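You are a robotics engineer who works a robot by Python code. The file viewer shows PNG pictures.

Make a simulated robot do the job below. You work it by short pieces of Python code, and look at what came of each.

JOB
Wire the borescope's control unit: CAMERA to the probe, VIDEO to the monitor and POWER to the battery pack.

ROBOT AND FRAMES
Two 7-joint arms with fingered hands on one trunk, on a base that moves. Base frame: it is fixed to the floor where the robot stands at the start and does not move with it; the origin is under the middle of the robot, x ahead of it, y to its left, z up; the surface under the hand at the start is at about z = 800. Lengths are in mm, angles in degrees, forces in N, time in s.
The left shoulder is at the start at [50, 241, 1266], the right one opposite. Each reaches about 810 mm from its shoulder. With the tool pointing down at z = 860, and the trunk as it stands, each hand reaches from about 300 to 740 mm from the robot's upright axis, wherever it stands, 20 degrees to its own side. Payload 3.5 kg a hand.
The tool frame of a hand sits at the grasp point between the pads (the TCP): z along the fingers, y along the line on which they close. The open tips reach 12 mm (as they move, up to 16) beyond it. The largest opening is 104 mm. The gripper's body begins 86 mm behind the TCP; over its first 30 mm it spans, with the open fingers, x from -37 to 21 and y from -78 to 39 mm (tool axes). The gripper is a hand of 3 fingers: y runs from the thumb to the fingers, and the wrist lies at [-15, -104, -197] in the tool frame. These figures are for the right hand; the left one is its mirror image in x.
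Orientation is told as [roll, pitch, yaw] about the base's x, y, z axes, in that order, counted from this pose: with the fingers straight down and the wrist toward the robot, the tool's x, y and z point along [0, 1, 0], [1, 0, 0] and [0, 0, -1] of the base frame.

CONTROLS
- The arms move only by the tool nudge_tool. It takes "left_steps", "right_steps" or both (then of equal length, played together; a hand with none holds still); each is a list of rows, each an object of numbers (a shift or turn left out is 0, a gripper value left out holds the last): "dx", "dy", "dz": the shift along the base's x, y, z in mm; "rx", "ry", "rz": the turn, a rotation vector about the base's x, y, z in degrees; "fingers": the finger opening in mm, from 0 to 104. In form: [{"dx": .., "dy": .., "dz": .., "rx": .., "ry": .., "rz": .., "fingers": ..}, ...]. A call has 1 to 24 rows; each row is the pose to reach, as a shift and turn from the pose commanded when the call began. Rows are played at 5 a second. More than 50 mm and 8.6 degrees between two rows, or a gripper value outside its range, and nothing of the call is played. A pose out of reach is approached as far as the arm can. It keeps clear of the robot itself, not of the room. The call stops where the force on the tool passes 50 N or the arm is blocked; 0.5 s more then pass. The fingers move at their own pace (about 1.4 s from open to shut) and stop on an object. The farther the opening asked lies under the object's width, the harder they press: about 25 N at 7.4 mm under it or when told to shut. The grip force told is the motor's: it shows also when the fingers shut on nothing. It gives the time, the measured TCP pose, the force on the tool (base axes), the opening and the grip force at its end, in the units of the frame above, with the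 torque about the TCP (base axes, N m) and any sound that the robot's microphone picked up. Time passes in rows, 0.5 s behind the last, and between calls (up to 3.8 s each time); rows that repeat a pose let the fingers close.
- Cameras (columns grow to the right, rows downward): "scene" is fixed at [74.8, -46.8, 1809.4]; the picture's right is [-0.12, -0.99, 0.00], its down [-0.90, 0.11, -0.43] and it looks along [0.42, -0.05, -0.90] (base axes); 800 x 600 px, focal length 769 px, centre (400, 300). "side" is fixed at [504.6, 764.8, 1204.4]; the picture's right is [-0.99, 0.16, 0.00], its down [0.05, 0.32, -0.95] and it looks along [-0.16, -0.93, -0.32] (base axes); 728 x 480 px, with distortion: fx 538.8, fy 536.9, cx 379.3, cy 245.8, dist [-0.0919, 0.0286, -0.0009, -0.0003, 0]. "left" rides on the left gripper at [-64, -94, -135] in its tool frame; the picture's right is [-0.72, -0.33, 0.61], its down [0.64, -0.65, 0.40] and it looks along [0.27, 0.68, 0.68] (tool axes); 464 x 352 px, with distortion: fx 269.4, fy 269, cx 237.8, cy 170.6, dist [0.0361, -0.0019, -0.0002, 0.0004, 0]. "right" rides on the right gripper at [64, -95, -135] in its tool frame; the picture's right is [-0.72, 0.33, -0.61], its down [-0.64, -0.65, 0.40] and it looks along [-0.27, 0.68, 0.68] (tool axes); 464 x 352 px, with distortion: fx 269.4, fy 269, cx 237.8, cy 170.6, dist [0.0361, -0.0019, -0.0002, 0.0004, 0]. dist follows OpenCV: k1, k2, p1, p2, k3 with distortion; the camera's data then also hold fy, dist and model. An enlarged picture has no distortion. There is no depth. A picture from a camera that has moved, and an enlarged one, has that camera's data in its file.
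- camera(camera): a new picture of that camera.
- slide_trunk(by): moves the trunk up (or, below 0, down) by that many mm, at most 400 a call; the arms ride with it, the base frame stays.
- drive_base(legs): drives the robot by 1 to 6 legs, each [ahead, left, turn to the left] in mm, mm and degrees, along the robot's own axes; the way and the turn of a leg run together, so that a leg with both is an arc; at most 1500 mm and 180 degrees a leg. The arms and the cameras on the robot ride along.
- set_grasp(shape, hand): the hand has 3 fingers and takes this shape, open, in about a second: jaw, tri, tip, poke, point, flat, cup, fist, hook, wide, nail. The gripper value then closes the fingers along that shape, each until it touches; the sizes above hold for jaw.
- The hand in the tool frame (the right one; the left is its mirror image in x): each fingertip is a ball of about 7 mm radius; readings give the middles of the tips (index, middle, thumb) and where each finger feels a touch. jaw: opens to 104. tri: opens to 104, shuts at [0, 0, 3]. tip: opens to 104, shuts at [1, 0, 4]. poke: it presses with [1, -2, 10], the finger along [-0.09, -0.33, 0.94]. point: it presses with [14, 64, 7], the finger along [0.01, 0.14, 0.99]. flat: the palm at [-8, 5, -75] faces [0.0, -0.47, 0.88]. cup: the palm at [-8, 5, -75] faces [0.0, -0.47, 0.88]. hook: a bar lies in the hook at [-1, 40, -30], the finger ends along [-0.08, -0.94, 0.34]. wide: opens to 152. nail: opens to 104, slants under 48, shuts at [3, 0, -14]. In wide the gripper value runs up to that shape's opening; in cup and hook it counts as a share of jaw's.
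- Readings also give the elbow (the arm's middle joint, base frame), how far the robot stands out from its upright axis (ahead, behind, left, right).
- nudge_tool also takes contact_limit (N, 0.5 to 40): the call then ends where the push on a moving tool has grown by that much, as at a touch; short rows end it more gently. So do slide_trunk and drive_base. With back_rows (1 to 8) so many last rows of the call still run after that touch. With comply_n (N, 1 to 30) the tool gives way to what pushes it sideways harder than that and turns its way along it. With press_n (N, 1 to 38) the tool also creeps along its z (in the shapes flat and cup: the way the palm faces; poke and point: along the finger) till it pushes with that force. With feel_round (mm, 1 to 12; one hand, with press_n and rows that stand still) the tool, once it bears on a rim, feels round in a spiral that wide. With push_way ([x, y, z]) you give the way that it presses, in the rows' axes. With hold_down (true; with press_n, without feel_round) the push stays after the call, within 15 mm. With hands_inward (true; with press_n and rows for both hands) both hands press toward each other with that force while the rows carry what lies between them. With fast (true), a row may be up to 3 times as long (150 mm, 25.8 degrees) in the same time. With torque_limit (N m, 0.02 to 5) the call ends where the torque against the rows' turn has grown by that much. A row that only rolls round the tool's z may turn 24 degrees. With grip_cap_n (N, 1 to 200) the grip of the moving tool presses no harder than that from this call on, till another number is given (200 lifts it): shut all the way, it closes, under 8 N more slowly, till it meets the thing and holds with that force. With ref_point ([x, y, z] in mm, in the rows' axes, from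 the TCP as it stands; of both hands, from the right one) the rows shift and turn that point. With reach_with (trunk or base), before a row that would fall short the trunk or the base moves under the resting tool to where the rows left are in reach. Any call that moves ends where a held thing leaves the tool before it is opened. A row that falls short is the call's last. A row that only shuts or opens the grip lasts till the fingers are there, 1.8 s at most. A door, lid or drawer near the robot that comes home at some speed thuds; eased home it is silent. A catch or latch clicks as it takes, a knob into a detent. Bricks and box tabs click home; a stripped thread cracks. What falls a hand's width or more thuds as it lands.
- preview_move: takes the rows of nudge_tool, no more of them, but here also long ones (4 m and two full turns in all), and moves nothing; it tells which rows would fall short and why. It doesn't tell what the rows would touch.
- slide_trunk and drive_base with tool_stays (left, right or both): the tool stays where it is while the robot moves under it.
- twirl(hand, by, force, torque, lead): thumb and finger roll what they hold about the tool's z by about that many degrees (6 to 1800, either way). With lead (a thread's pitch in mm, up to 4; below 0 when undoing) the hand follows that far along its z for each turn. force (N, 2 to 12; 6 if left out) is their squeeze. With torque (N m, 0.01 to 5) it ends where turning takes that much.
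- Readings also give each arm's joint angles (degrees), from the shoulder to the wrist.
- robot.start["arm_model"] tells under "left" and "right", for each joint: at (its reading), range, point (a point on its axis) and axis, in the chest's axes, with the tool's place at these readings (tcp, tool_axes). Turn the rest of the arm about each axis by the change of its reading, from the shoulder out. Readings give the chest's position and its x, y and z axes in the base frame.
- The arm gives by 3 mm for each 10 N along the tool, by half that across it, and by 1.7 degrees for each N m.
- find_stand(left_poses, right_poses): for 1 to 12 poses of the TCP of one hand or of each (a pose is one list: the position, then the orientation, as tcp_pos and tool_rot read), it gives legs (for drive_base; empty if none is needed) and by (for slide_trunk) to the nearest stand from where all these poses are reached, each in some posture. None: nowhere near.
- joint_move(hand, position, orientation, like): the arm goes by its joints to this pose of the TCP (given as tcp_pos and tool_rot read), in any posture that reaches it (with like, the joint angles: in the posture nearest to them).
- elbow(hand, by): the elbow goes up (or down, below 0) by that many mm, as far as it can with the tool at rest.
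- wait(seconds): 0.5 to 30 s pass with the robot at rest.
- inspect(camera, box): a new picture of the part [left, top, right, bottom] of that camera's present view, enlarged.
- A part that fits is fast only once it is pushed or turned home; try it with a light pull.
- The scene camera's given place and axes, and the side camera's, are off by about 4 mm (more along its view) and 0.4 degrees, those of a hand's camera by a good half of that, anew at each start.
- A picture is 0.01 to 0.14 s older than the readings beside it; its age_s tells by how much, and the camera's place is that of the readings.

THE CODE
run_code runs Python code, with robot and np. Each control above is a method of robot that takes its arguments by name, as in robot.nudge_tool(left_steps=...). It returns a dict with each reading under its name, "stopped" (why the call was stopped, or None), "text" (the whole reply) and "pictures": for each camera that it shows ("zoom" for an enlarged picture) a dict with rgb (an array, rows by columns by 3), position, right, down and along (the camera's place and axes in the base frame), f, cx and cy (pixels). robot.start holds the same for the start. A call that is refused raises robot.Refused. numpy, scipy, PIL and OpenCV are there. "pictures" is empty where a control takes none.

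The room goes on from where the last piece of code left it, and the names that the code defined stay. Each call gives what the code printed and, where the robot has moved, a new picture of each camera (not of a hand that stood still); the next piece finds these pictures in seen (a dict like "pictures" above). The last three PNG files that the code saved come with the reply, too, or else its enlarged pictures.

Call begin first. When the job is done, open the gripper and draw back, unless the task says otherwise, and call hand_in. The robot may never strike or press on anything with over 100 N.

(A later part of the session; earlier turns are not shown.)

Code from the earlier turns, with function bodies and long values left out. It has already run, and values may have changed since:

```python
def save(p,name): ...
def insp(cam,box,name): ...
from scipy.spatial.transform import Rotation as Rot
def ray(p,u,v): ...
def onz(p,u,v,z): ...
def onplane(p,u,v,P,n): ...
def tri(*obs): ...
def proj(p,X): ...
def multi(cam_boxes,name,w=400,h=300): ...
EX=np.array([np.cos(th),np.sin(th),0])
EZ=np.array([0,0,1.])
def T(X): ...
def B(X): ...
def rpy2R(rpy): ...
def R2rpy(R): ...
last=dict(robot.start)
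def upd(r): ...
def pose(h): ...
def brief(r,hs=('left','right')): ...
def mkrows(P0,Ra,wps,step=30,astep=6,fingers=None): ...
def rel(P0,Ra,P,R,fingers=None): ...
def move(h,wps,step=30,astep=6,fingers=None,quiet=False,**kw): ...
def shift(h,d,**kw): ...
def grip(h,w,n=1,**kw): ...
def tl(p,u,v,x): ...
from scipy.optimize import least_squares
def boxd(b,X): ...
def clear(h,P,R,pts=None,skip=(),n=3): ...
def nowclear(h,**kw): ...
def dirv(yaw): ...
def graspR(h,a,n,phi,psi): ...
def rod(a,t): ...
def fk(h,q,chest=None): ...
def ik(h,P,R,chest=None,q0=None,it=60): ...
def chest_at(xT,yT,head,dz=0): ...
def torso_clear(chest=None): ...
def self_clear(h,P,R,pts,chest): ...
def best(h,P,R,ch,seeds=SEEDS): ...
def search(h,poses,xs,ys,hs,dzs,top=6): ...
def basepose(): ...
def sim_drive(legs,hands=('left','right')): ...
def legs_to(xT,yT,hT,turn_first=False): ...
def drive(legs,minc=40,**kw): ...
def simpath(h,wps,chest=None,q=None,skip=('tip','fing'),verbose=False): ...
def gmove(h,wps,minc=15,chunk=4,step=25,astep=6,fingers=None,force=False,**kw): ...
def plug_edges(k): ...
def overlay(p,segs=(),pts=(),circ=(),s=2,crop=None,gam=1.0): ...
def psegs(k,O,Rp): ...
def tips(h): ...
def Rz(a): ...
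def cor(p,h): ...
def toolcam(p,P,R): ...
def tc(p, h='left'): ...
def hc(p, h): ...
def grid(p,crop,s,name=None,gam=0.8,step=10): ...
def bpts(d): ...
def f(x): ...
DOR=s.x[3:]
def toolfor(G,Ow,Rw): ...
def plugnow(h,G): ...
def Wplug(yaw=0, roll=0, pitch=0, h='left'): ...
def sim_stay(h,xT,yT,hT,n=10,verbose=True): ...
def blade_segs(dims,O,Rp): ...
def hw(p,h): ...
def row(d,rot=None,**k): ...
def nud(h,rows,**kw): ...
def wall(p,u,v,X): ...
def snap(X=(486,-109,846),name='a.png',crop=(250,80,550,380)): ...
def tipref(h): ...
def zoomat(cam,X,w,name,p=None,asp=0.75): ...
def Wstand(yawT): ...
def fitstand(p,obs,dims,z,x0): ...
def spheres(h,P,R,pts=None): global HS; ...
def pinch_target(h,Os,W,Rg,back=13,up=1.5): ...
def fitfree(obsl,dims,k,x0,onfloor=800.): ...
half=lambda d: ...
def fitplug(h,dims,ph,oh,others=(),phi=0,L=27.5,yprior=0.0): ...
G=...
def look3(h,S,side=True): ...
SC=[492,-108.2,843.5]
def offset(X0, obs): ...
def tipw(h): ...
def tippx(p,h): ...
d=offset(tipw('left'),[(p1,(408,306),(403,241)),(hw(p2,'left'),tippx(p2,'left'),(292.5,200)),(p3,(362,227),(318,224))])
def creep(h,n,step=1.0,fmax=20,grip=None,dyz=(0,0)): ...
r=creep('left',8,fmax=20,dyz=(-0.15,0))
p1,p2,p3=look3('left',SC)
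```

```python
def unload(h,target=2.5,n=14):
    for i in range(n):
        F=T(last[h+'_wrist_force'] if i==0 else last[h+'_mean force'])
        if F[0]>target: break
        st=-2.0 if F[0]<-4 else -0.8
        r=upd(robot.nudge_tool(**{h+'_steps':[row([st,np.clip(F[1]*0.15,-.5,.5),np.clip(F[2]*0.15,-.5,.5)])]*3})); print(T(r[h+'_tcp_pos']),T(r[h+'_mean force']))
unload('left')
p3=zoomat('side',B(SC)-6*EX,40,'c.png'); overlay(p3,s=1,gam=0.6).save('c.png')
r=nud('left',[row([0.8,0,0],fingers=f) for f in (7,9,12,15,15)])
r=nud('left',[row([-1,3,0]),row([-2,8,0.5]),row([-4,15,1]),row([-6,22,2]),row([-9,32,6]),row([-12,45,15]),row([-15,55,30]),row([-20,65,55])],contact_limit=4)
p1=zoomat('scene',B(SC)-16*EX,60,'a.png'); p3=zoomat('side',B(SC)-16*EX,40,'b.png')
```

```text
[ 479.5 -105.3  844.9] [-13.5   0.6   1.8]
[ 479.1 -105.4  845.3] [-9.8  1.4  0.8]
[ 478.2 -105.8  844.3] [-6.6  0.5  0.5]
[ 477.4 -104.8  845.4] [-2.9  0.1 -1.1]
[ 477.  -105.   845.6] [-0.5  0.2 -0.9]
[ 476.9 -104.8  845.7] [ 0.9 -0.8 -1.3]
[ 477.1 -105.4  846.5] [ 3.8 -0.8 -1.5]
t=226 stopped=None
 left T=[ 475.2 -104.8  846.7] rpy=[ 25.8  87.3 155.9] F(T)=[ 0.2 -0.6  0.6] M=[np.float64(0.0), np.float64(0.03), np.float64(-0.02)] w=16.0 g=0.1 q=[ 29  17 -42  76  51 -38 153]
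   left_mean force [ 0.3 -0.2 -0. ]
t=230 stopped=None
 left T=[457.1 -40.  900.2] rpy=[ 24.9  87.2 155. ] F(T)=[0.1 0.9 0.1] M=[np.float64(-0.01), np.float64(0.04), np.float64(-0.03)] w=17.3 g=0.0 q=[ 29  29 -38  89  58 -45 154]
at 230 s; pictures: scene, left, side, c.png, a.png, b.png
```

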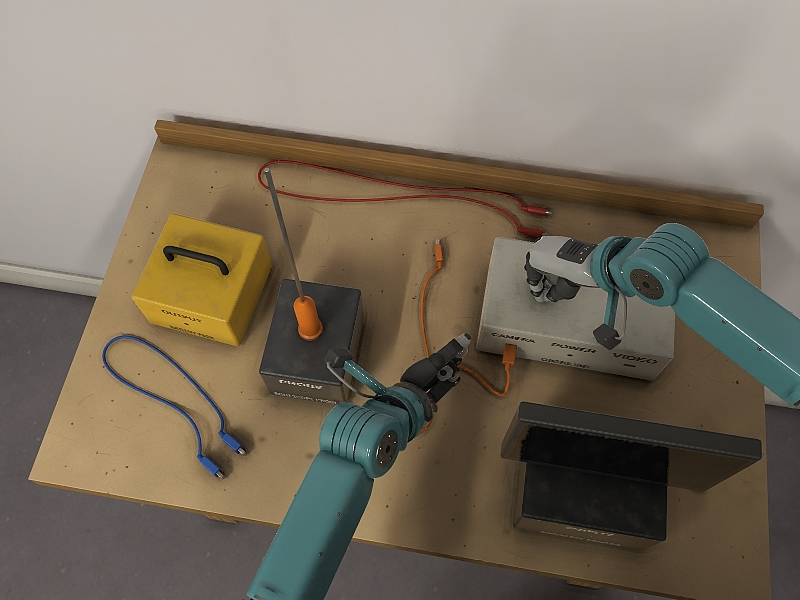

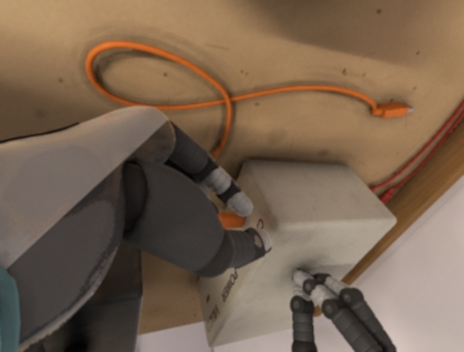

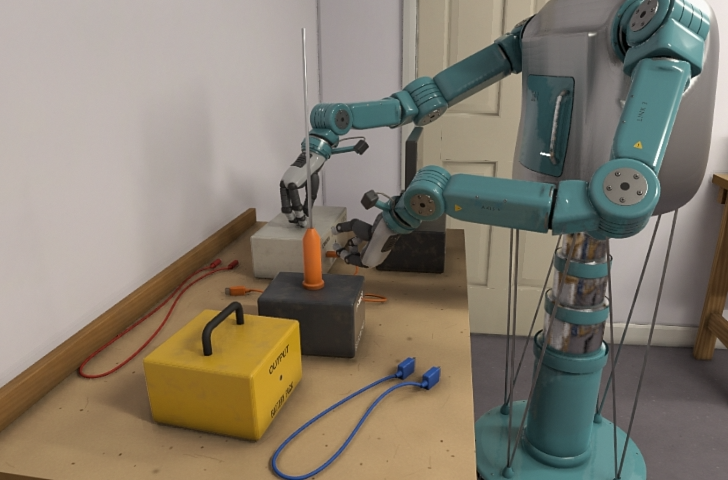

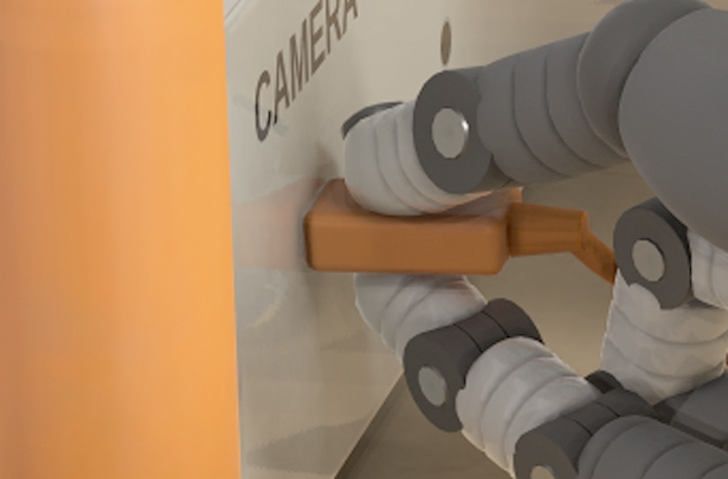

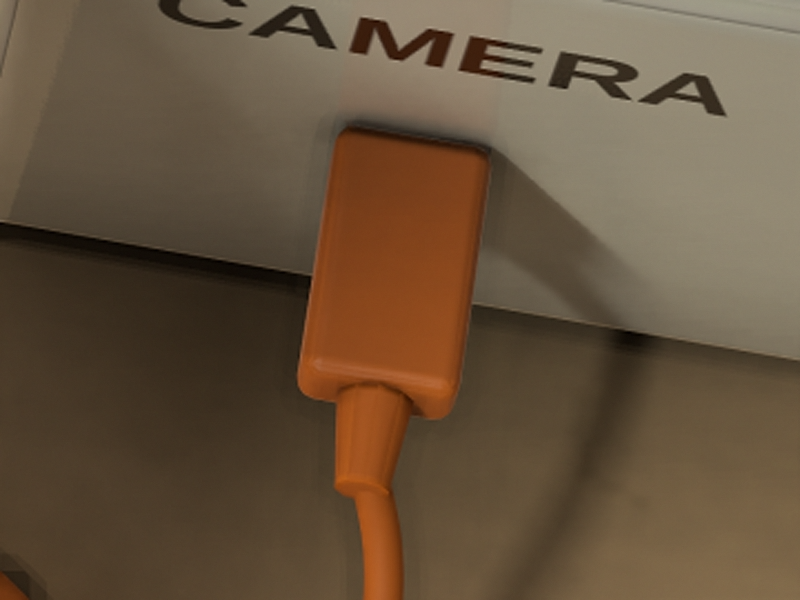

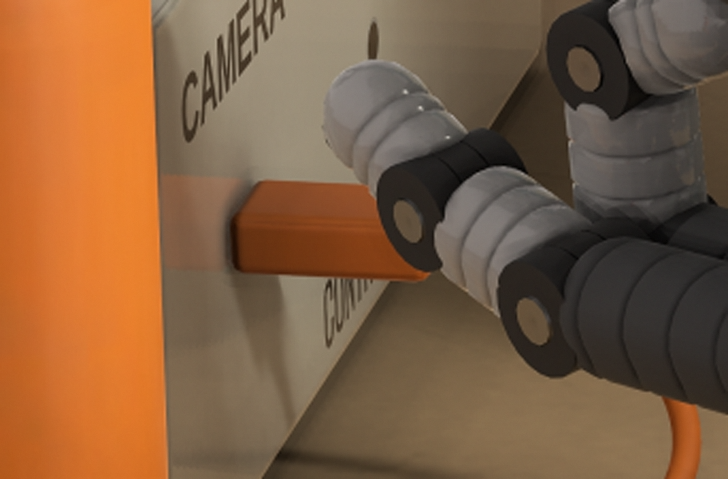

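```python
r=nud('right',[row([0,0,d]) for d in (3,8,20,40,60)])
r=gmove('right',[(B([540,-300,1080]),rpy2R([0,0,25])),(B([420,-600,1180]),rpy2R([0,0,5])),(B([280,-760,1180]),rpy2R([0,0,5]))],minc=22,chunk=4)
P,R=pose('left')
r=gmove('left',[(B([450,-10,960]),graspR('left',B(dirv(-20)),Rot.from_rotvec(B(dirv(-20))*35,degrees=True).apply(-EZ),45,0))],minc=22,chunk=3)
F2=zoomat('scene',B([635,13,808]),50,'a.png'); F3=zoomat('side',B([635,13,808]),40,'b.png')
```

```text
t=232 stopped=None
 right T=[ 549.3 -141.1  945.1] rpy=[ 0.2 -0.1 40.1] F(T)=[-0.2  0.6 -0.4] M=[np.float64(-0.01), np.float64(0.01), np.float64(-0.02)] w=0.0 g=25.2 q=[ 66  10 -59  61  53 -58   1]
sim (('fore/screen', 53), ('tip/cu', 61), np.float64(0.0), array([ 83, 143, -66, 119, 123, -66, -27]))
t=242 stopped=None
 right T=[ 278.9 -758.9 1181.1] rpy=[-0.1 -0.3  4.9] F(T)=[ 0.4 -0.7  0.5] M=[np.float64(0.01), np.float64(-0.01), np.float64(-0.02)] w=0.0 g=25.0 q=[ 90 141 -67 120 118 -71 -24]
 clear [('upper/screen', 297), ('fing/screen', 398), ('tip/screen', 404)] elbow [ -78.9 -775.  1298.1]
sim (('hand/probe', 56), ('tip/cu', 31), np.float64(0.5), array([ 48,  38, -48,  92,  61, -64, 124]))
t=246 stopped=None
 left T=[449.7 -10.  961.1] rpy=[-45.2  54.8  53. ] F(T)=[-0.4  0.3 -0.2] M=[np.float64(-0.02), np.float64(0.0), np.float64(-0.01)] w=17.3 g=0.0 q=[ 47  37 -47  92  61 -64 123]
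 clear [('fing/phandle', 58), ('hand/phandle', 66), ('fing/probe', 69)] elbow [  56.3  162.6 1091.8]
at 246 s; pictures: scene, right, left, side, a.png, b.png
```

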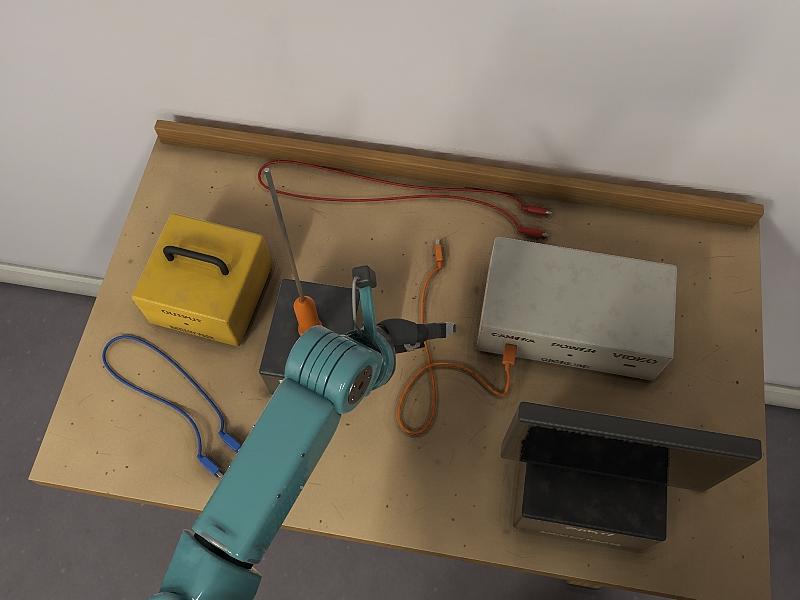

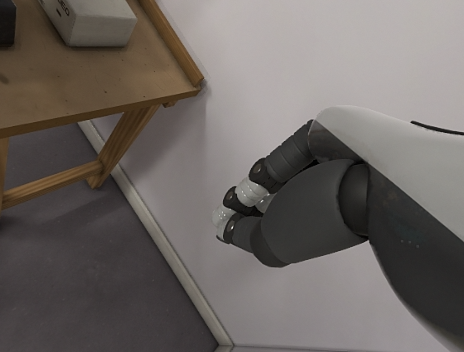

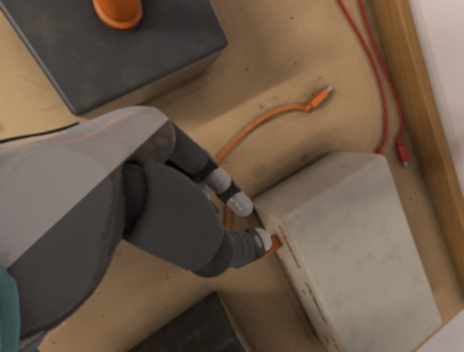

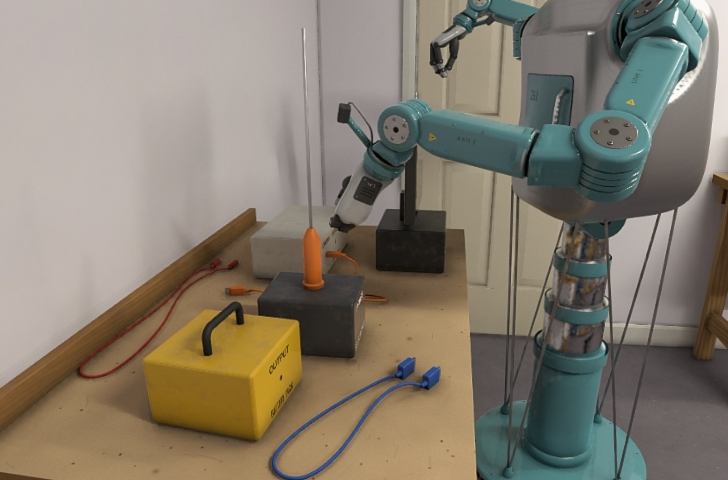

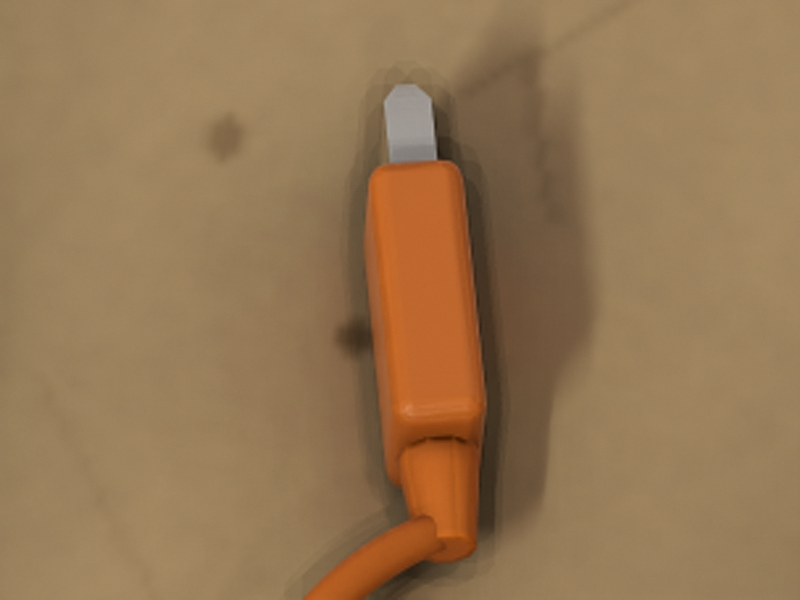

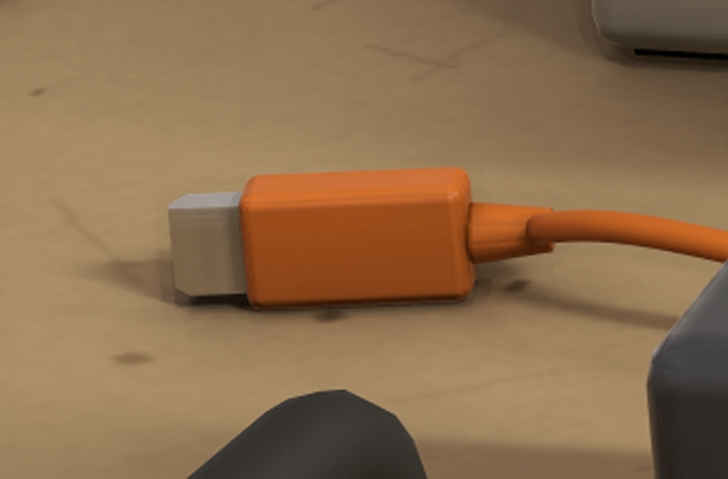

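```python
Os,W=fitfree([(F2,{'c+':(384,98),'c-':(432,96),'t+':(397,85),'t-':(417,84),'rel':(452,549)}),(F3,{'c+':(182,208),'c-':(190,194),'t+':(169,208),'T+':(174,285),'C+':(187,297),'rel':(553,228)})],DOR,'or',[648,15,808,12,0,0])
Os=Os+[3,1.5,0]
Rg=graspR('left',W[:,0],W[:,1],20,0); Pg=pinch_target('left',Os,W,Rg,back=13,up=2.5); print(clear('left',Pg,Rg,n=6))
r=gmove('left',[(B([500,-20,1000]),rpy2R([-10,5,45]))],minc=25)
for st in [(-20,-290,-15),(-20,-290,-22),(-25,-275,-28)]:
    ch,q=sim_stay('left',*st,n=4); print(st,simpath('left',[(Pg+[0,0,110],Rg),(Pg,Rg)],chest=ch,q=q),sim_drive(legs_to(*st),hands=('right',)))
```

```text
fit [646.4  13.3 808.5  14.2  -0.3   3.   -4.1   0.7] res mm 0.4
[('hand/cu', -2), ('tip/table', 5), ('flange/cu', 14), ('fing/table', 18), ('fing/cu', 20), ('wrist/cu', 41)]
sim (('hand/phandle', 68), ('fing/phandle', 58), np.float64(0.0), array([ 77,  16, -74,  76,  37, -93, 103]))
t=250 stopped=None
 left T=[ 500.   -20.1 1001.2] rpy=[-10.    5.1  45.1] F(T)=[-0.5  0.2 -0.2] M=[np.float64(-0.02), np.float64(0.01), np.float64(-0.01)] w=17.3 g=0.0 q=[ 77  16 -74  76  37 -94 102]
 clear [('flange/screen', 89), ('fore/screen', 92), ('wrist/screen', 92)] elbow [ 187.3   86.7 1180.5]
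[ 74  29 -71  89  38 -99 108] 0 [('flange/screen', 90)] [ 207.6  112.2 1173.8] (141.104374663764, 'mon')
[  70   42  -69  102   40 -102  114] 0 [('flange/screen', 91)] [ 230.3  134.7 1173.1] (139.09894039613891, 'mon')
[  66   56  -66  112   42 -104  119] 0 [('flange/screen', 91)] [ 251.1  152.3 1180.9] (125.89496551391838, 'mon')
[  60   70  -63  122   46 -102  126] 0 [('flange/screen', 91)] [ 269.4  165.5 1202.4] (113.70138139957658, 'mon')
(-20, -290, -15) (('hand/cu', -2), ('tip/table', 5), np.float64(0.1), array([ 59,  26, -69,  38,  25, -85, 148])) {'right': ('upper/screen', 273), 'torso': ('mon', 113)}
[ 73  32 -71  92  38 -99 109] 0 [('flange/screen', 90)] [ 211.5  116.8 1173.4] (142.86077115748392, 'mon')
[  68   48  -67  106   41 -103  116] 0 [('flange/screen', 90)] [ 237.3  141.3 1175.5] (136.76272336220603, 'mon')
[  62   64  -64  118   44 -103  123] 0 [('flange/screen', 91)] [ 259.8  159.4 1192.8] (122.29849699264443, 'mon')
[ 55  83 -61 128  49 -97 131] 0 [('flange/screen', 91)] [ 278.7  168.3 1235.6] (110.77833360585231, 'mon')
(-20, -290, -22) (('hand/cu', -2), ('tip/table', 5), np.float64(0.0), array([ 53,  40, -68,  54,  29, -90, 153])) {'right': ('upper/screen', 273), 'torso': ('mon', 111)}
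[  73   33  -70   93   38 -100  110] 0 [('flange/screen', 90)] [ 215.7  121.2 1173.1] (144.99136704352105, 'mon')
[  67   51  -66  108   41 -104  118] 0 [('flange/screen', 91)] [ 245.7  147.8 1177.3] (136.49956362419132, 'mon')
[  60   70  -62  121   46 -103  126] 0 [('flange/screen', 91)] [ 271.4  166.5 1202.4] (123.25630901477925, 'mon')
[ 51  91 -61 131  51 -94 137] 0 [('fore/rod', 84)] [ 292.9  170.6 1262.5] (113.92153669289272, 'mon')
(-25, -275, -28) (('hand/cu', -2), ('tip/table', 5), np.float64(0.0), array([ 49,  48, -67,  60,  32, -91, 158])) {'right': ('upper/screen', 270), 'torso': ('mon', 114)}
at 250 s; pictures: scene, left, side
```

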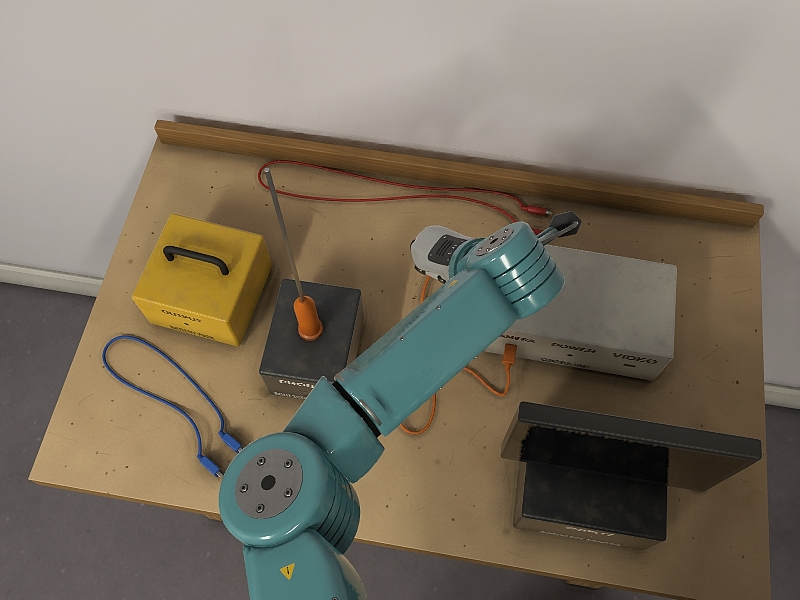

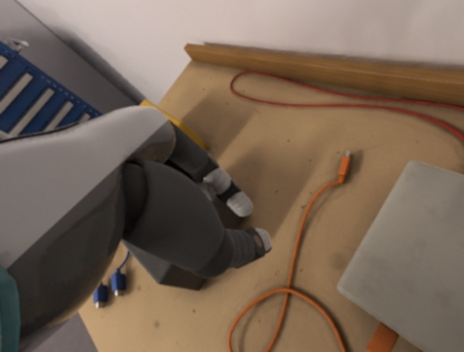

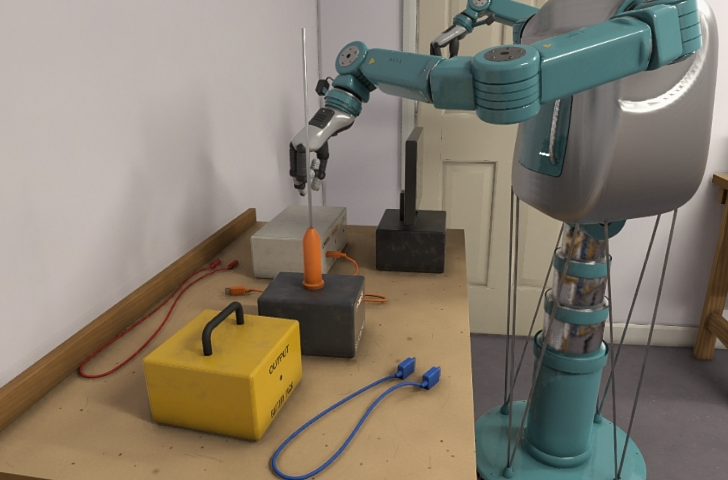

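```python
Rg=graspR('left',W[:,0],W[:,1],8,0); Pg=pinch_target('left',Os,W,Rg,back=13,up=2.5); print(clear('left',Pg,Rg,n=4))
L=legs_to(-20,-290,-20,turn_first=True); r=upd(robot.drive_base(legs=L,tool_stays='left')); brief(r); p,hd=basepose(); print(T(p),hd+16.6,nowclear('left'))
r=gmove('left',[(Pg+B([-10,-10,140]),Rg),(Pg+[0,0,50],Rg)],minc=22,chunk=3)
F1=zoomat('left',Os-10*EX,90,'a.png'); overlay(hw(F1,'left'),psegs('or',Os,W)).save('a.png')
```

```text
[('tip/table', 5), ('hand/cu', 8), ('fing/table', 18), ('fing/cu', 24)]
t=256 stopped=None
 left T=[ 498.7  -18.3 1000.2] rpy=[-10.2   5.4  45.5] F(T)=[-0.5 -0.9 -0.3] M=[np.float64(0.01), np.float64(-0.02), np.float64(0.01)] w=17.3 g=0.1 q=[ 57  79 -63 126  48 -98 130]
 right T=[ -30.2 -859.  1180. ] rpy=[ -0.1   0.  -31.7] F(T)=[-0.1 -0.1  0. ] M=[np.float64(0.0), np.float64(0.04), np.float64(-0.02)] w=0.0 g=24.3 q=[ 90 141 -66 120 118 -71 -24]
[ -16.6 -285.6    0. ] -19.4 [('flange/screen', 91), ('wrist/screen', 93), ('fore/rod', 93)]
sim (('elbow/screen', 51), ('fing/cu', 35), np.float64(0.0), array([ 64,  37, -70,  47,  38, -97, 138]))
t=261 stopped=None
 left T=[636.5  10.7 862.9] rpy=[-8.1 -3.1 87.3] F(T)=[-0.2 -0.4  0.4] M=[np.float64(0.02), np.float64(0.01), np.float64(0.02)] w=17.3 g=0.1 q=[ 63  35 -67  45  35 -97 137]
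 clear [('fing/cu', 33), ('elbow/screen', 44), ('tip/table', 53)] elbow [ 372.9  -14.7 1136.3]
at 261 s; pictures: scene, right, left, side, a.png
```

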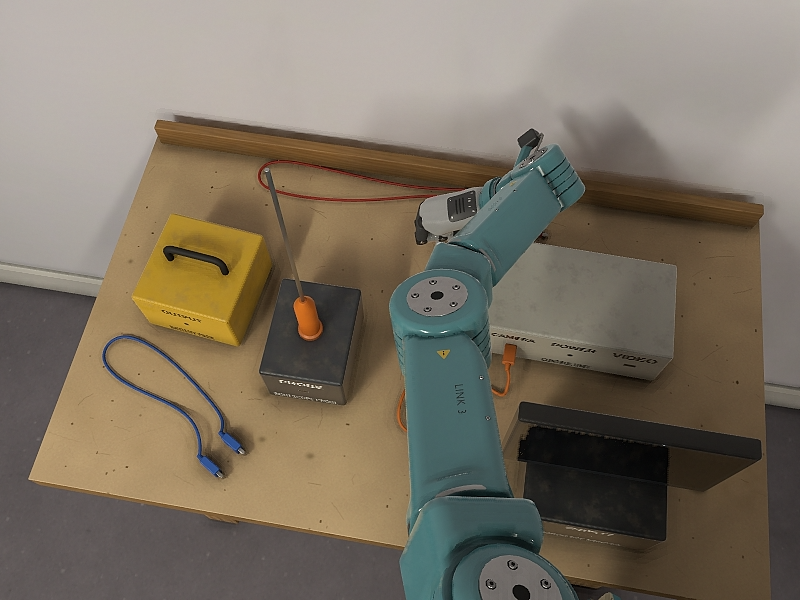

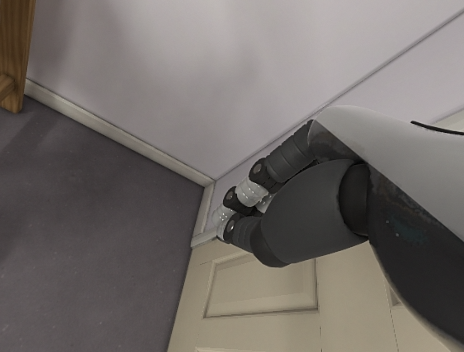

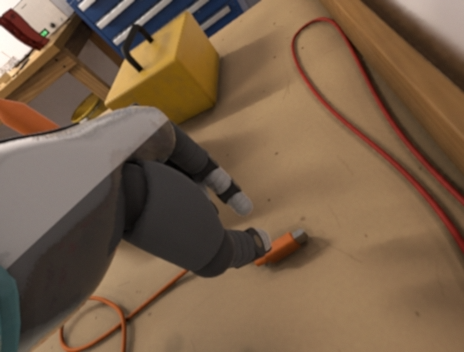

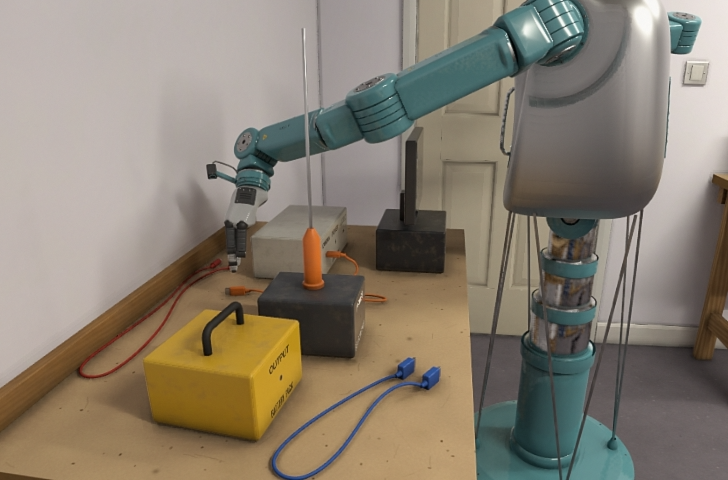

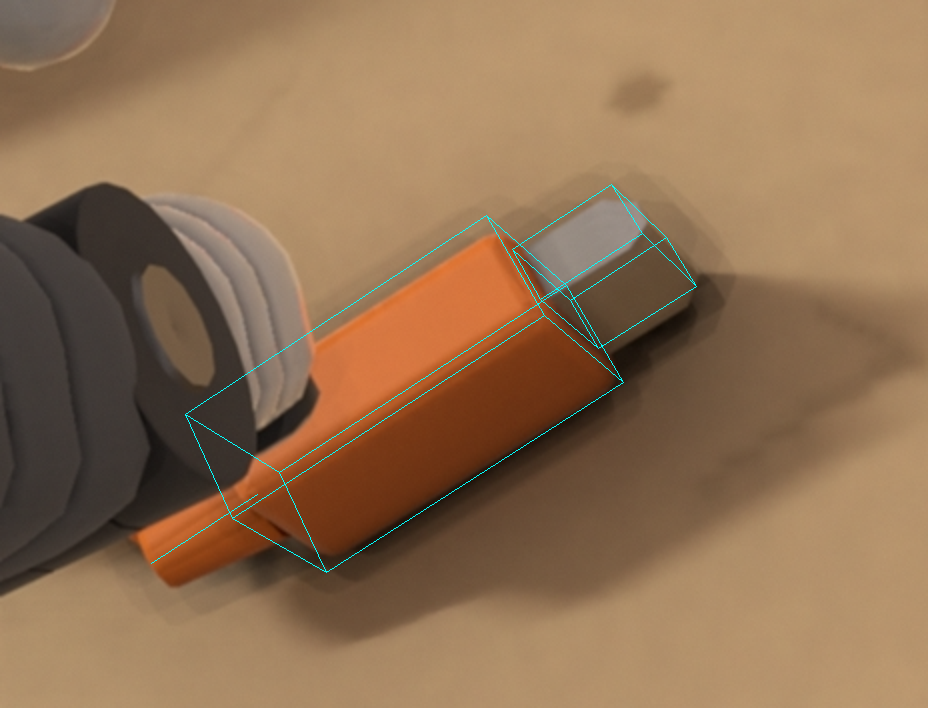

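```python
Pg=Pg+B([0.3,-0.6,0])
r=gmove('left',[(Pg+[0,0,18],Rg)],minc=12,chunk=2,step=16)
if r:
    print(simpath('left',[(Pg,Rg)],verbose=True))
    P,R=pose('left'); d=T(Pg-P); print(d)
    r=nud('left',[row([d[0],d[1],d[2]*s]) for s in np.linspace(0.15,1,9)],contact_limit=2); print(nowclear('left'))
    F1=insp('left',[215,170,315,270],'a.png'); overlay(hw(F1,'left'),psegs('or',Os,W),circ=tips('left')).save('a.png')
```

```text
sim (('elbow/screen', 23), ('tip/table', 23), np.float64(0.0), array([ 62,  31, -68,  36,  34, -91, 136]))
t=262 stopped=None
 left T=[636.   11.6 832.3] rpy=[-8.2 -3.3 87.6] F(T)=[ 0.1 -0.7  0. ] M=[np.float64(0.04), np.float64(0.03), np.float64(-0.01)] w=17.3 g=0.0 q=[ 62  31 -67  36  34 -91 136]
 clear [('elbow/screen', 22), ('tip/table', 23), ('hand/cu', 27)] elbow [ 372.9  -38.  1126.8]
[635.5  11.9 814.4] [ 61  27 -68  28  34 -86 134] 0 ('elbow/screen', 5) ('tip/table', 5) [ 373.7  -55.5 1120.4]
(('elbow/screen', 5), ('tip/table', 5), np.float64(0.2), array([ 61,  27, -68,  28,  34, -86, 134]))
[ -0.5   0.3 -17.9]
t=264 stopped=None
 left T=[633.   12.8 814.9] rpy=[-8.2 -3.3 87.6] F(T)=[0.3 1.1 0.1] M=[np.float64(-0.01), np.float64(-0.02), np.float64(0.02)] w=17.3 g=0.1 q=[ 61  28 -67  29  33 -87 135]
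[('tip/table', 6), ('elbow/screen', 7), ('hand/cu', 9)]
at 264 s; pictures: scene, left, side, a.png
```

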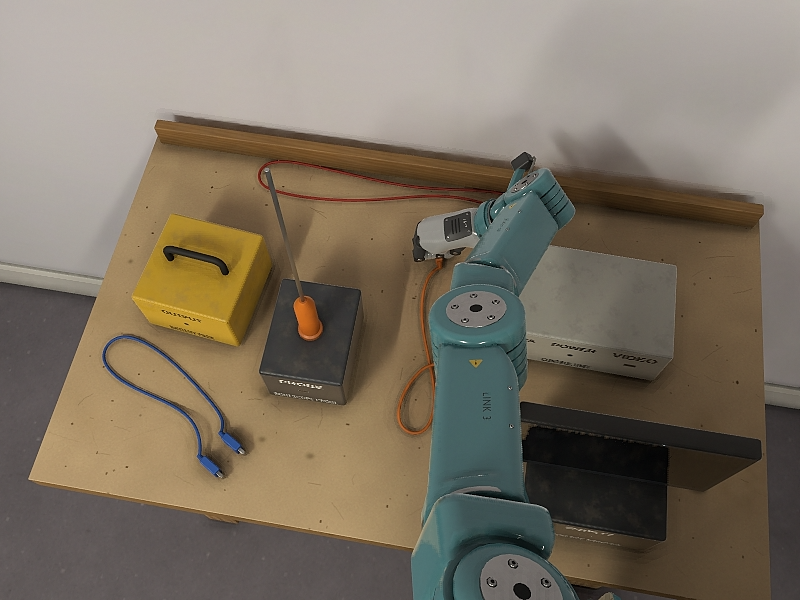

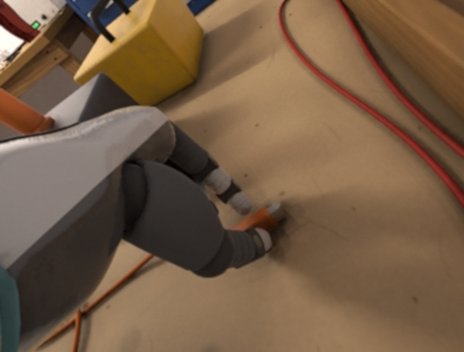

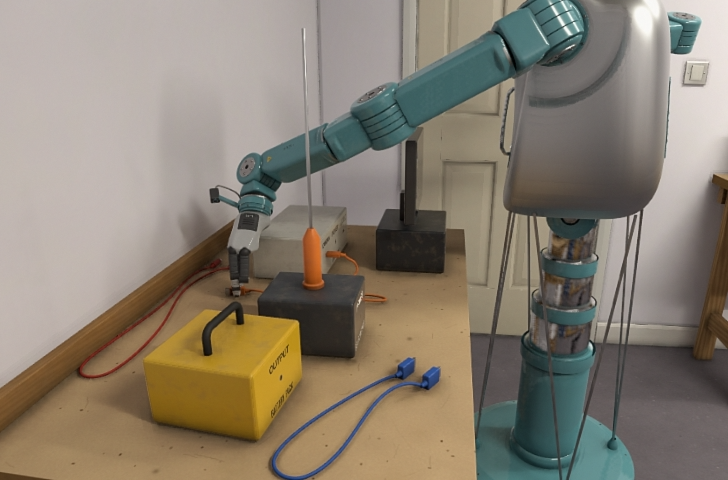

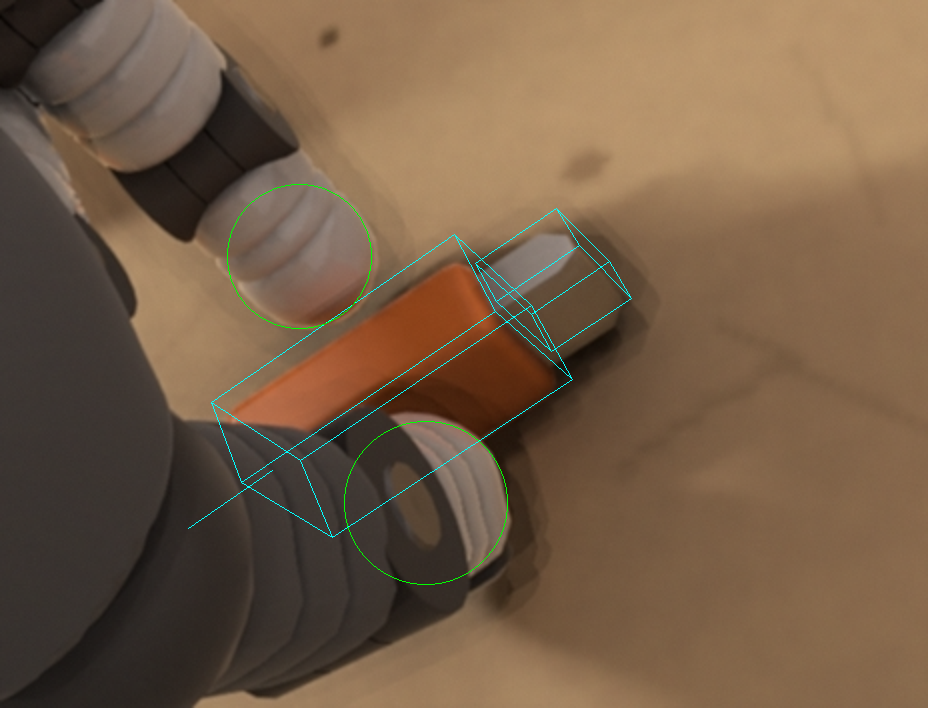

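```python
r=nud('left',[row([0,0,0],fingers=0)]*3,grip_cap_n=6)
r=nud('left',[row([0,0,0],fingers=0)]*2+[row([-1,0,3]),row([-3,0,8]),row([-6,0,16]),row([-12,0,30]),row([-20,0,45]),row([-30,0,60])],grip_cap_n=13)
print(nowclear('left'))
B2=insp('left',[225,175,305,255],'b.png'); grid(B2,[150,90,330,270],5,'a.png',gam=0.6)
```

```text
t=266 stopped=None
 left T=[633.2  12.7 815. ] rpy=[-8.2 -3.3 87.5] F(T)=[-0.3 -1.1  0.1] M=[np.float64(0.0), np.float64(-0.01), np.float64(0.03)] w=7.0 g=5.6 q=[ 61  28 -67  29  33 -87 135]
   left_mean force [ 0.  0. -0.]
   left_touch [[-1.3, 4.5, 3.4], None, [0.0, -4.6, 3.4]]
t=268 stopped=None
 left T=[604.7  13.7 874.9] rpy=[-8.3 -3.2 87.5] F(T)=[-0.4  0.5  0.3] M=[np.float64(-0.03), np.float64(-0.01), np.float64(0.03)] w=7.1 g=13.0 q=[  59   44  -67   64   38 -104  143]
   left_touch [[-1.3, 4.1, 3.8], None, [-1.1, -4.6, 2.8]]
[('fing/cu', 41), ('tip/cu', 60), ('tip/table', 65)]
at 268 s; pictures: scene, left, side, b.png, a.png
```

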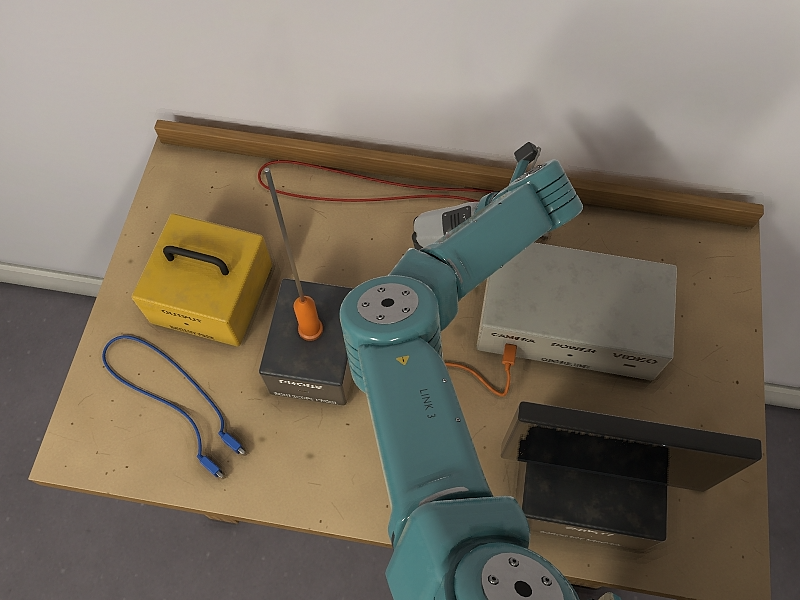

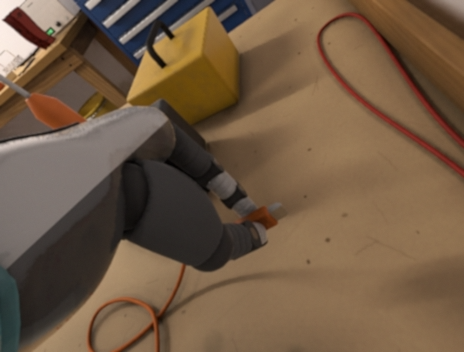

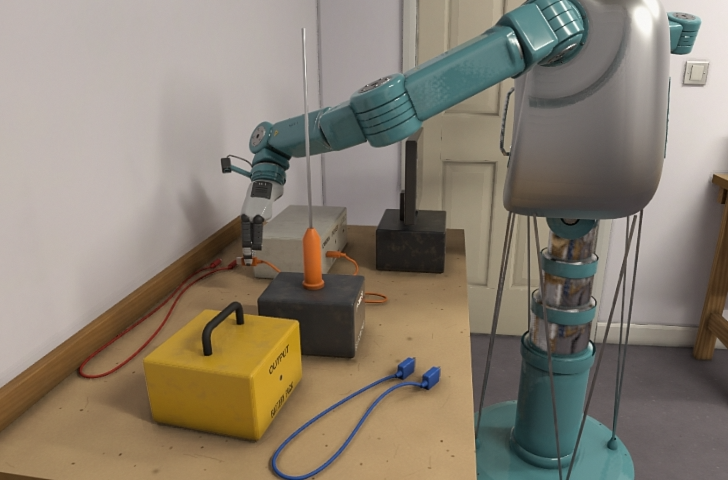

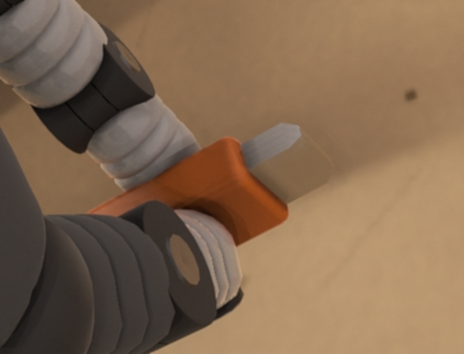

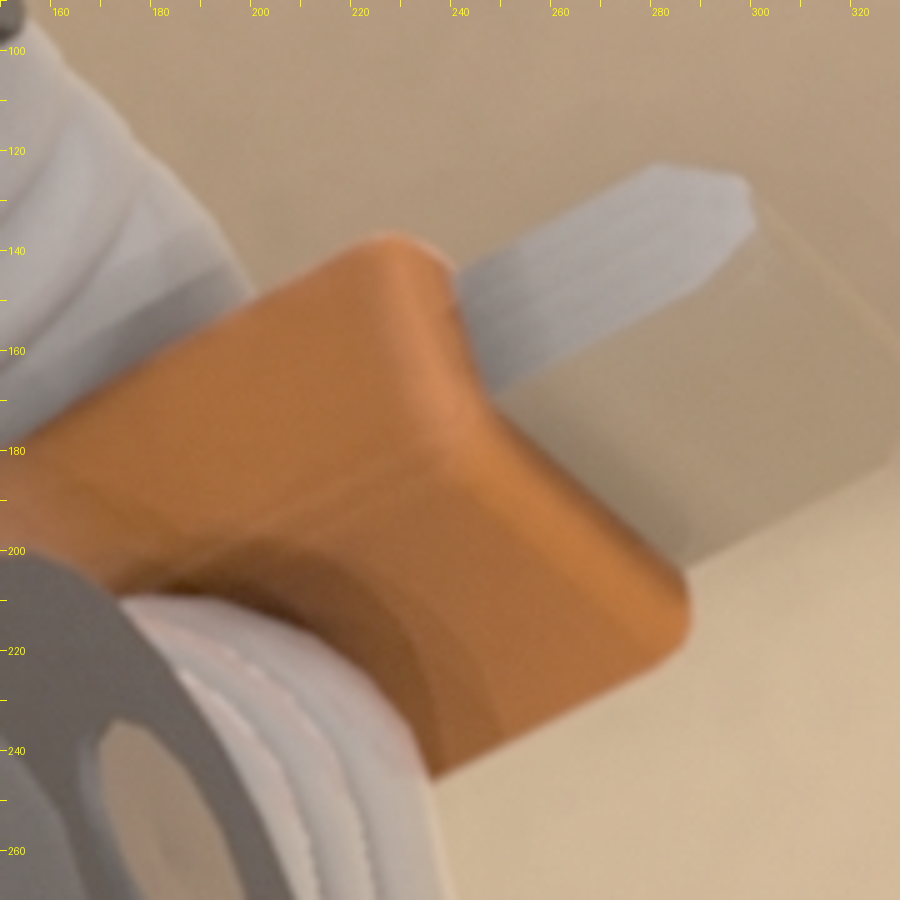

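```python
G=fitplug('left',DOR,hc(B2,'left'),{'b+':(241.5,144),'b-':(248,168.5),'c+':(281,122.5),'c-':(289.5,147),'t+':(299,125.5),'t-':(301.5,135),'C-':(328,182),'B-':(287.5,203.5)},phi=8)
def Gnom(h,phi,back=13):
    sx=-1 if h=='left' else 1
    Rb=Rot.from_euler('y',phi*(-sx),degrees=True).as_matrix()@np.array([[sx,0,0],[0,1,0],[0,0,sx*1.]]).T
    return np.array([0,0,3.5])+back*Rb[:,0],Rb
def yawT(a): return rpy2R([0,0,a-16.6])
def search2(pl,pr,xs,ys,hs,dzs=(0,),top=8):
    res=[]
    for x in xs:
      for y in ys:
        for hd in hs:
          for dz in dzs:
            ch=chest_at(x,y,hd-16.6,dz); tc=torso_clear(ch)
            if tc[0]<25: continue
            bs=[]
            for h,(P,R) in [('left',p) for p in pl]+[('right',p) for p in pr]:
                b=best(h,P,R,ch); bs.append(b)
                if b[0]<0: break
            res.append((min([b[0] for b in bs]+[tc[0]+15]),(x,y,hd,dz),(round(tc[0]),tc[1]),bs))
    res.sort(key=lambda r:-r[0])
    for r in res[:top]: print(round(r[0]),r[1],r[2],[(b[1],b[2],b[3]) for b in r[3]])
    return res
G62=Gnom('left',62); Wst=Wstand(-80); Ost=B([325,-10,808.25])
ins=toolfor(G62,B([383.5,156,844]),Wplug(0,0)); hold=(B([402,122,902]),yawT(85))
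print(clear('left',*ins,n=4),clear('right',*hold,n=5),clear('left',*toolfor(G62,Ost,Wst),n=5),clear('left',*toolfor(G,Ost,Wst),n=5))
res=search2([ins],[hold],[-200,-130,-70],[-100,0,100],[0,15,30],[0,60])
res=search2([toolfor(G62,Ost,Wst),toolfor(G,Ost,Wst)],[],[-200,-130],[-200,-100,0],[0,15],[0,60],top=8)
```

```text
O [-15.2  -2.6   7.7] shifts [] res 0.7 a [-98.4 -15.9   8.3] n [-15.   98.3  10.8] phi 4.8 pinch in plug [-15.7  -0.1   2.9]
[('fing/table', 3), ('tip/probe', 4), ('fing/probe', 15), ('hand/table', 21)] [('tip/probe', 2), ('fing/phandle', 9), ('fing/probe', 11), ('fing/rod', 15), ('tip/phandle', 21)] [('tip/table', 3), ('fing/table', 5), ('hand/table', 17), ('flange/table', 24), ('fing/probe', 34)] [('tip/table', 5), ('fing/table', 19), ('cam/mon', 63), ('cam/screen', 64), ('fing/probe', 68)]
45 (-130, 100, 0, 60) (268, 'table') [(array([  47,   25, -103,   80,  -24,  -37,  -81]), ('fore/table', 104), 98), (array([ 55,  -7, -37,  32,  60, -66, -70]), ('fore/screen', 45), 49)]
41 (-70, 0, 30, 60) (177, 'screen') [(array([ 24,   9, -59,  68,  44, -22, 157]), ('fore/table', 104), 31), (array([ 67,  41, -97,  91,  69, -30,   0]), ('fore/screen', 41), 163)]
37 (-70, -100, 30, 60) (168, 'screen') [(array([ 36,  20, -71,  63,  85, -16, 132]), ('fore/table', 105), 94), (array([ 68,  22, -96,  72,  74, -32,  -2]), ('fore/screen', 37), 152)]
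33 (-70, 0, 30, 0) (167, 'table') [(array([ 18,   9, -45,  87,  33, -39, 158]), ('fore/table', 104), 26), (array([ 73,  46, -93, 102,  67, -38,   6]), ('fore/screen', 33), 156)]
32 (-70, -100, 30, 0) (154, 'mon') [(array([ 32,  25, -58,  83,  56, -29, 155]), ('fore/table', 104), 112), (array([ 76,  28, -94,  85,  69, -40,   7]), ('fore/screen', 32), 172)]
32 (-70, 100, 30, 0) (167, 'table') [(array([  38,    8,  -84,   84,    5,  -34, -144]), ('fore/table', 104), 22), (array([ 69,  64, -92, 113,  73, -35,  -5]), ('fore/screen', 32), 155)]
30 (-200, 100, 15, 60) (312, 'table') [(array([  44,   -5,  -80,   35,   20,   -7, -149]), ('fore/table', 104), 10), (array([ 57,   6, -29,  28,  64, -65, -74]), ('fore/screen', 51), 99)]
29 (-130, 0, 30, 60) (235, 'screen') [(array([ 41,   2, -78,  47,  71, -11, 150]), ('fore/table', 104), 25), (array([ 64,  38, -89,  75,  87, -34, -24]), ('fore/screen', 29), 192)]
47 (-200, -100, 15, 0) (275, 'table') [(array([  62,   12, -118,   49,   69,   24,   83]), ('fore/table', 47), 105), (array([ 52,   4, -81,  69,   6, -65,  85]), ('fore/screen', 110), 63)]
46 (-200, -200, 0, 0) (286, 'table') [(array([ 15,  17,  -2,  64,  91, -44, -16]), ('fore/table', 46), 86), (array([  64,   39, -100,   94,   14,  -62,  108]), ('fore/screen', 110), 166)]
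46 (-200, -200, 15, 0) (275, 'table') [(array([ 34,   4,  -7,  40,  86, -49, -27]), ('fore/table', 46), 44), (array([ 51,  18, -76,  76,  10, -59,  78]), ('fore/screen', 110), 111)]
46 (-200, -100, 0, 0) (286, 'table') [(array([ 14,  12, -13,  70,  83, -31,  -6]), ('fore/table', 46), 57), (array([ 48,  23, -77,  87,   4, -74,  93]), ('fore/screen', 110), 114)]
46 (-200, -100, 0, 60) (317, 'mon') [(array([ 21,   6,  -9,  42, 103, -35, -38]), ('fore/table', 46), 33), (array([  58,   16, -104,   70,   13,  -60,  113]), ('fore/screen', 110), 113)]
46 (-200, 0, 0, 0) (286, 'table') [(array([ 18,   7, -27,  69,  69, -18,  10]), ('fore/table', 46), 27), (array([ 51,   6, -81,  73,   4, -77,  97]), ('fore/screen', 110), 68)]
46 (-200, 0, 0, 60) (321, 'table') [(array([ 36,  10, -74,  38,  36,  18,  82]), ('fore/table', 46), 49), (array([  58,   -2, -107,   54,   19,  -61,  114]), ('fore/screen', 110), 52)]
46 (-130, -200, 0, 0) (226, 'table') [(array([  0,  21,  -2,  81,  94, -40, -13]), ('fore/table', 46), 92), (array([  60,   44, -102,  108,    6,  -71,  114]), ('fore/screen', 110), 101)]
at 268 s; pictures: none, as the robot has not moved
```

```python
r=gmove('left',[toolfor(G,B([545,0,930]),Wstand(-5)),toolfor(G,B([490,10,940]),Wstand(-20))],minc=22,chunk=3)
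st=(-120,-200,0); ch,q=sim_stay('left',*st,n=4)
wps=[toolfor(G,B([420,25,925]),Wstand(-50)),toolfor(G,B([360,15,900]),Wstand(-80)),toolfor(G,B([320,-20,850]),Wstand(-80))]
print(simpath('left',wps,chest=ch,q=q)); L=legs_to(*st,turn_first=True); print(L,sim_drive(L,hands=('right',)))
```

```text
sim (('wrist/screen', 39), ('fing/cu', 48), np.float64(0.1), array([  70,   72,  -89,  121,   46, -109,  151]))
t=271 stopped=None
 left T=[474.2  12.8 945.6] rpy=[-5.6 -5.1 62.7] F(T)=[-0.2  0.2 -0.7] M=[np.float64(-0.02), np.float64(-0.02), np.float64(0.01)] w=6.1 g=12.9 q=[  58   72  -76  120   43 -112  148]
 clear [('wrist/screen', 40), ('fore/screen', 50), ('flange/screen', 54)] elbow [ 300.8  145.6 1198. ]
[  77   57  -94  109   48 -110  149] 0 [('wrist/screen', 39)] [ 298.   141.  1206.5] (134.94332398282287, 'mon')
[  79   44  -93   97   48 -109  144] 0 [('wrist/screen', 39)] [ 277.2  132.1 1198.9] (161.8672397716642, 'mon')
[  80   30  -94   81   47 -106  138] 0 [('wrist/screen', 39)] [ 251.5  115.5 1195.5] (189.9585479435899, 'mon')
[  81   14  -94   62   46 -101  131] 0 [('wrist/screen', 39)] [ 219.5   87.2 1194.7] (218.4775410677061, 'table')
(('cam/screen', -3), ('tip/table', 47), np.float64(0.0), array([  73,   44, -113,  118,   12,  -77,  120]))
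[[0.0, 0.0, 19.4], [-103.50955207903391, 85.61481951636526, 0.0]] {'right': ('upper/screen', 332), 'torso': ('mon', 111)}
at 271 s; pictures: scene, left, side
```

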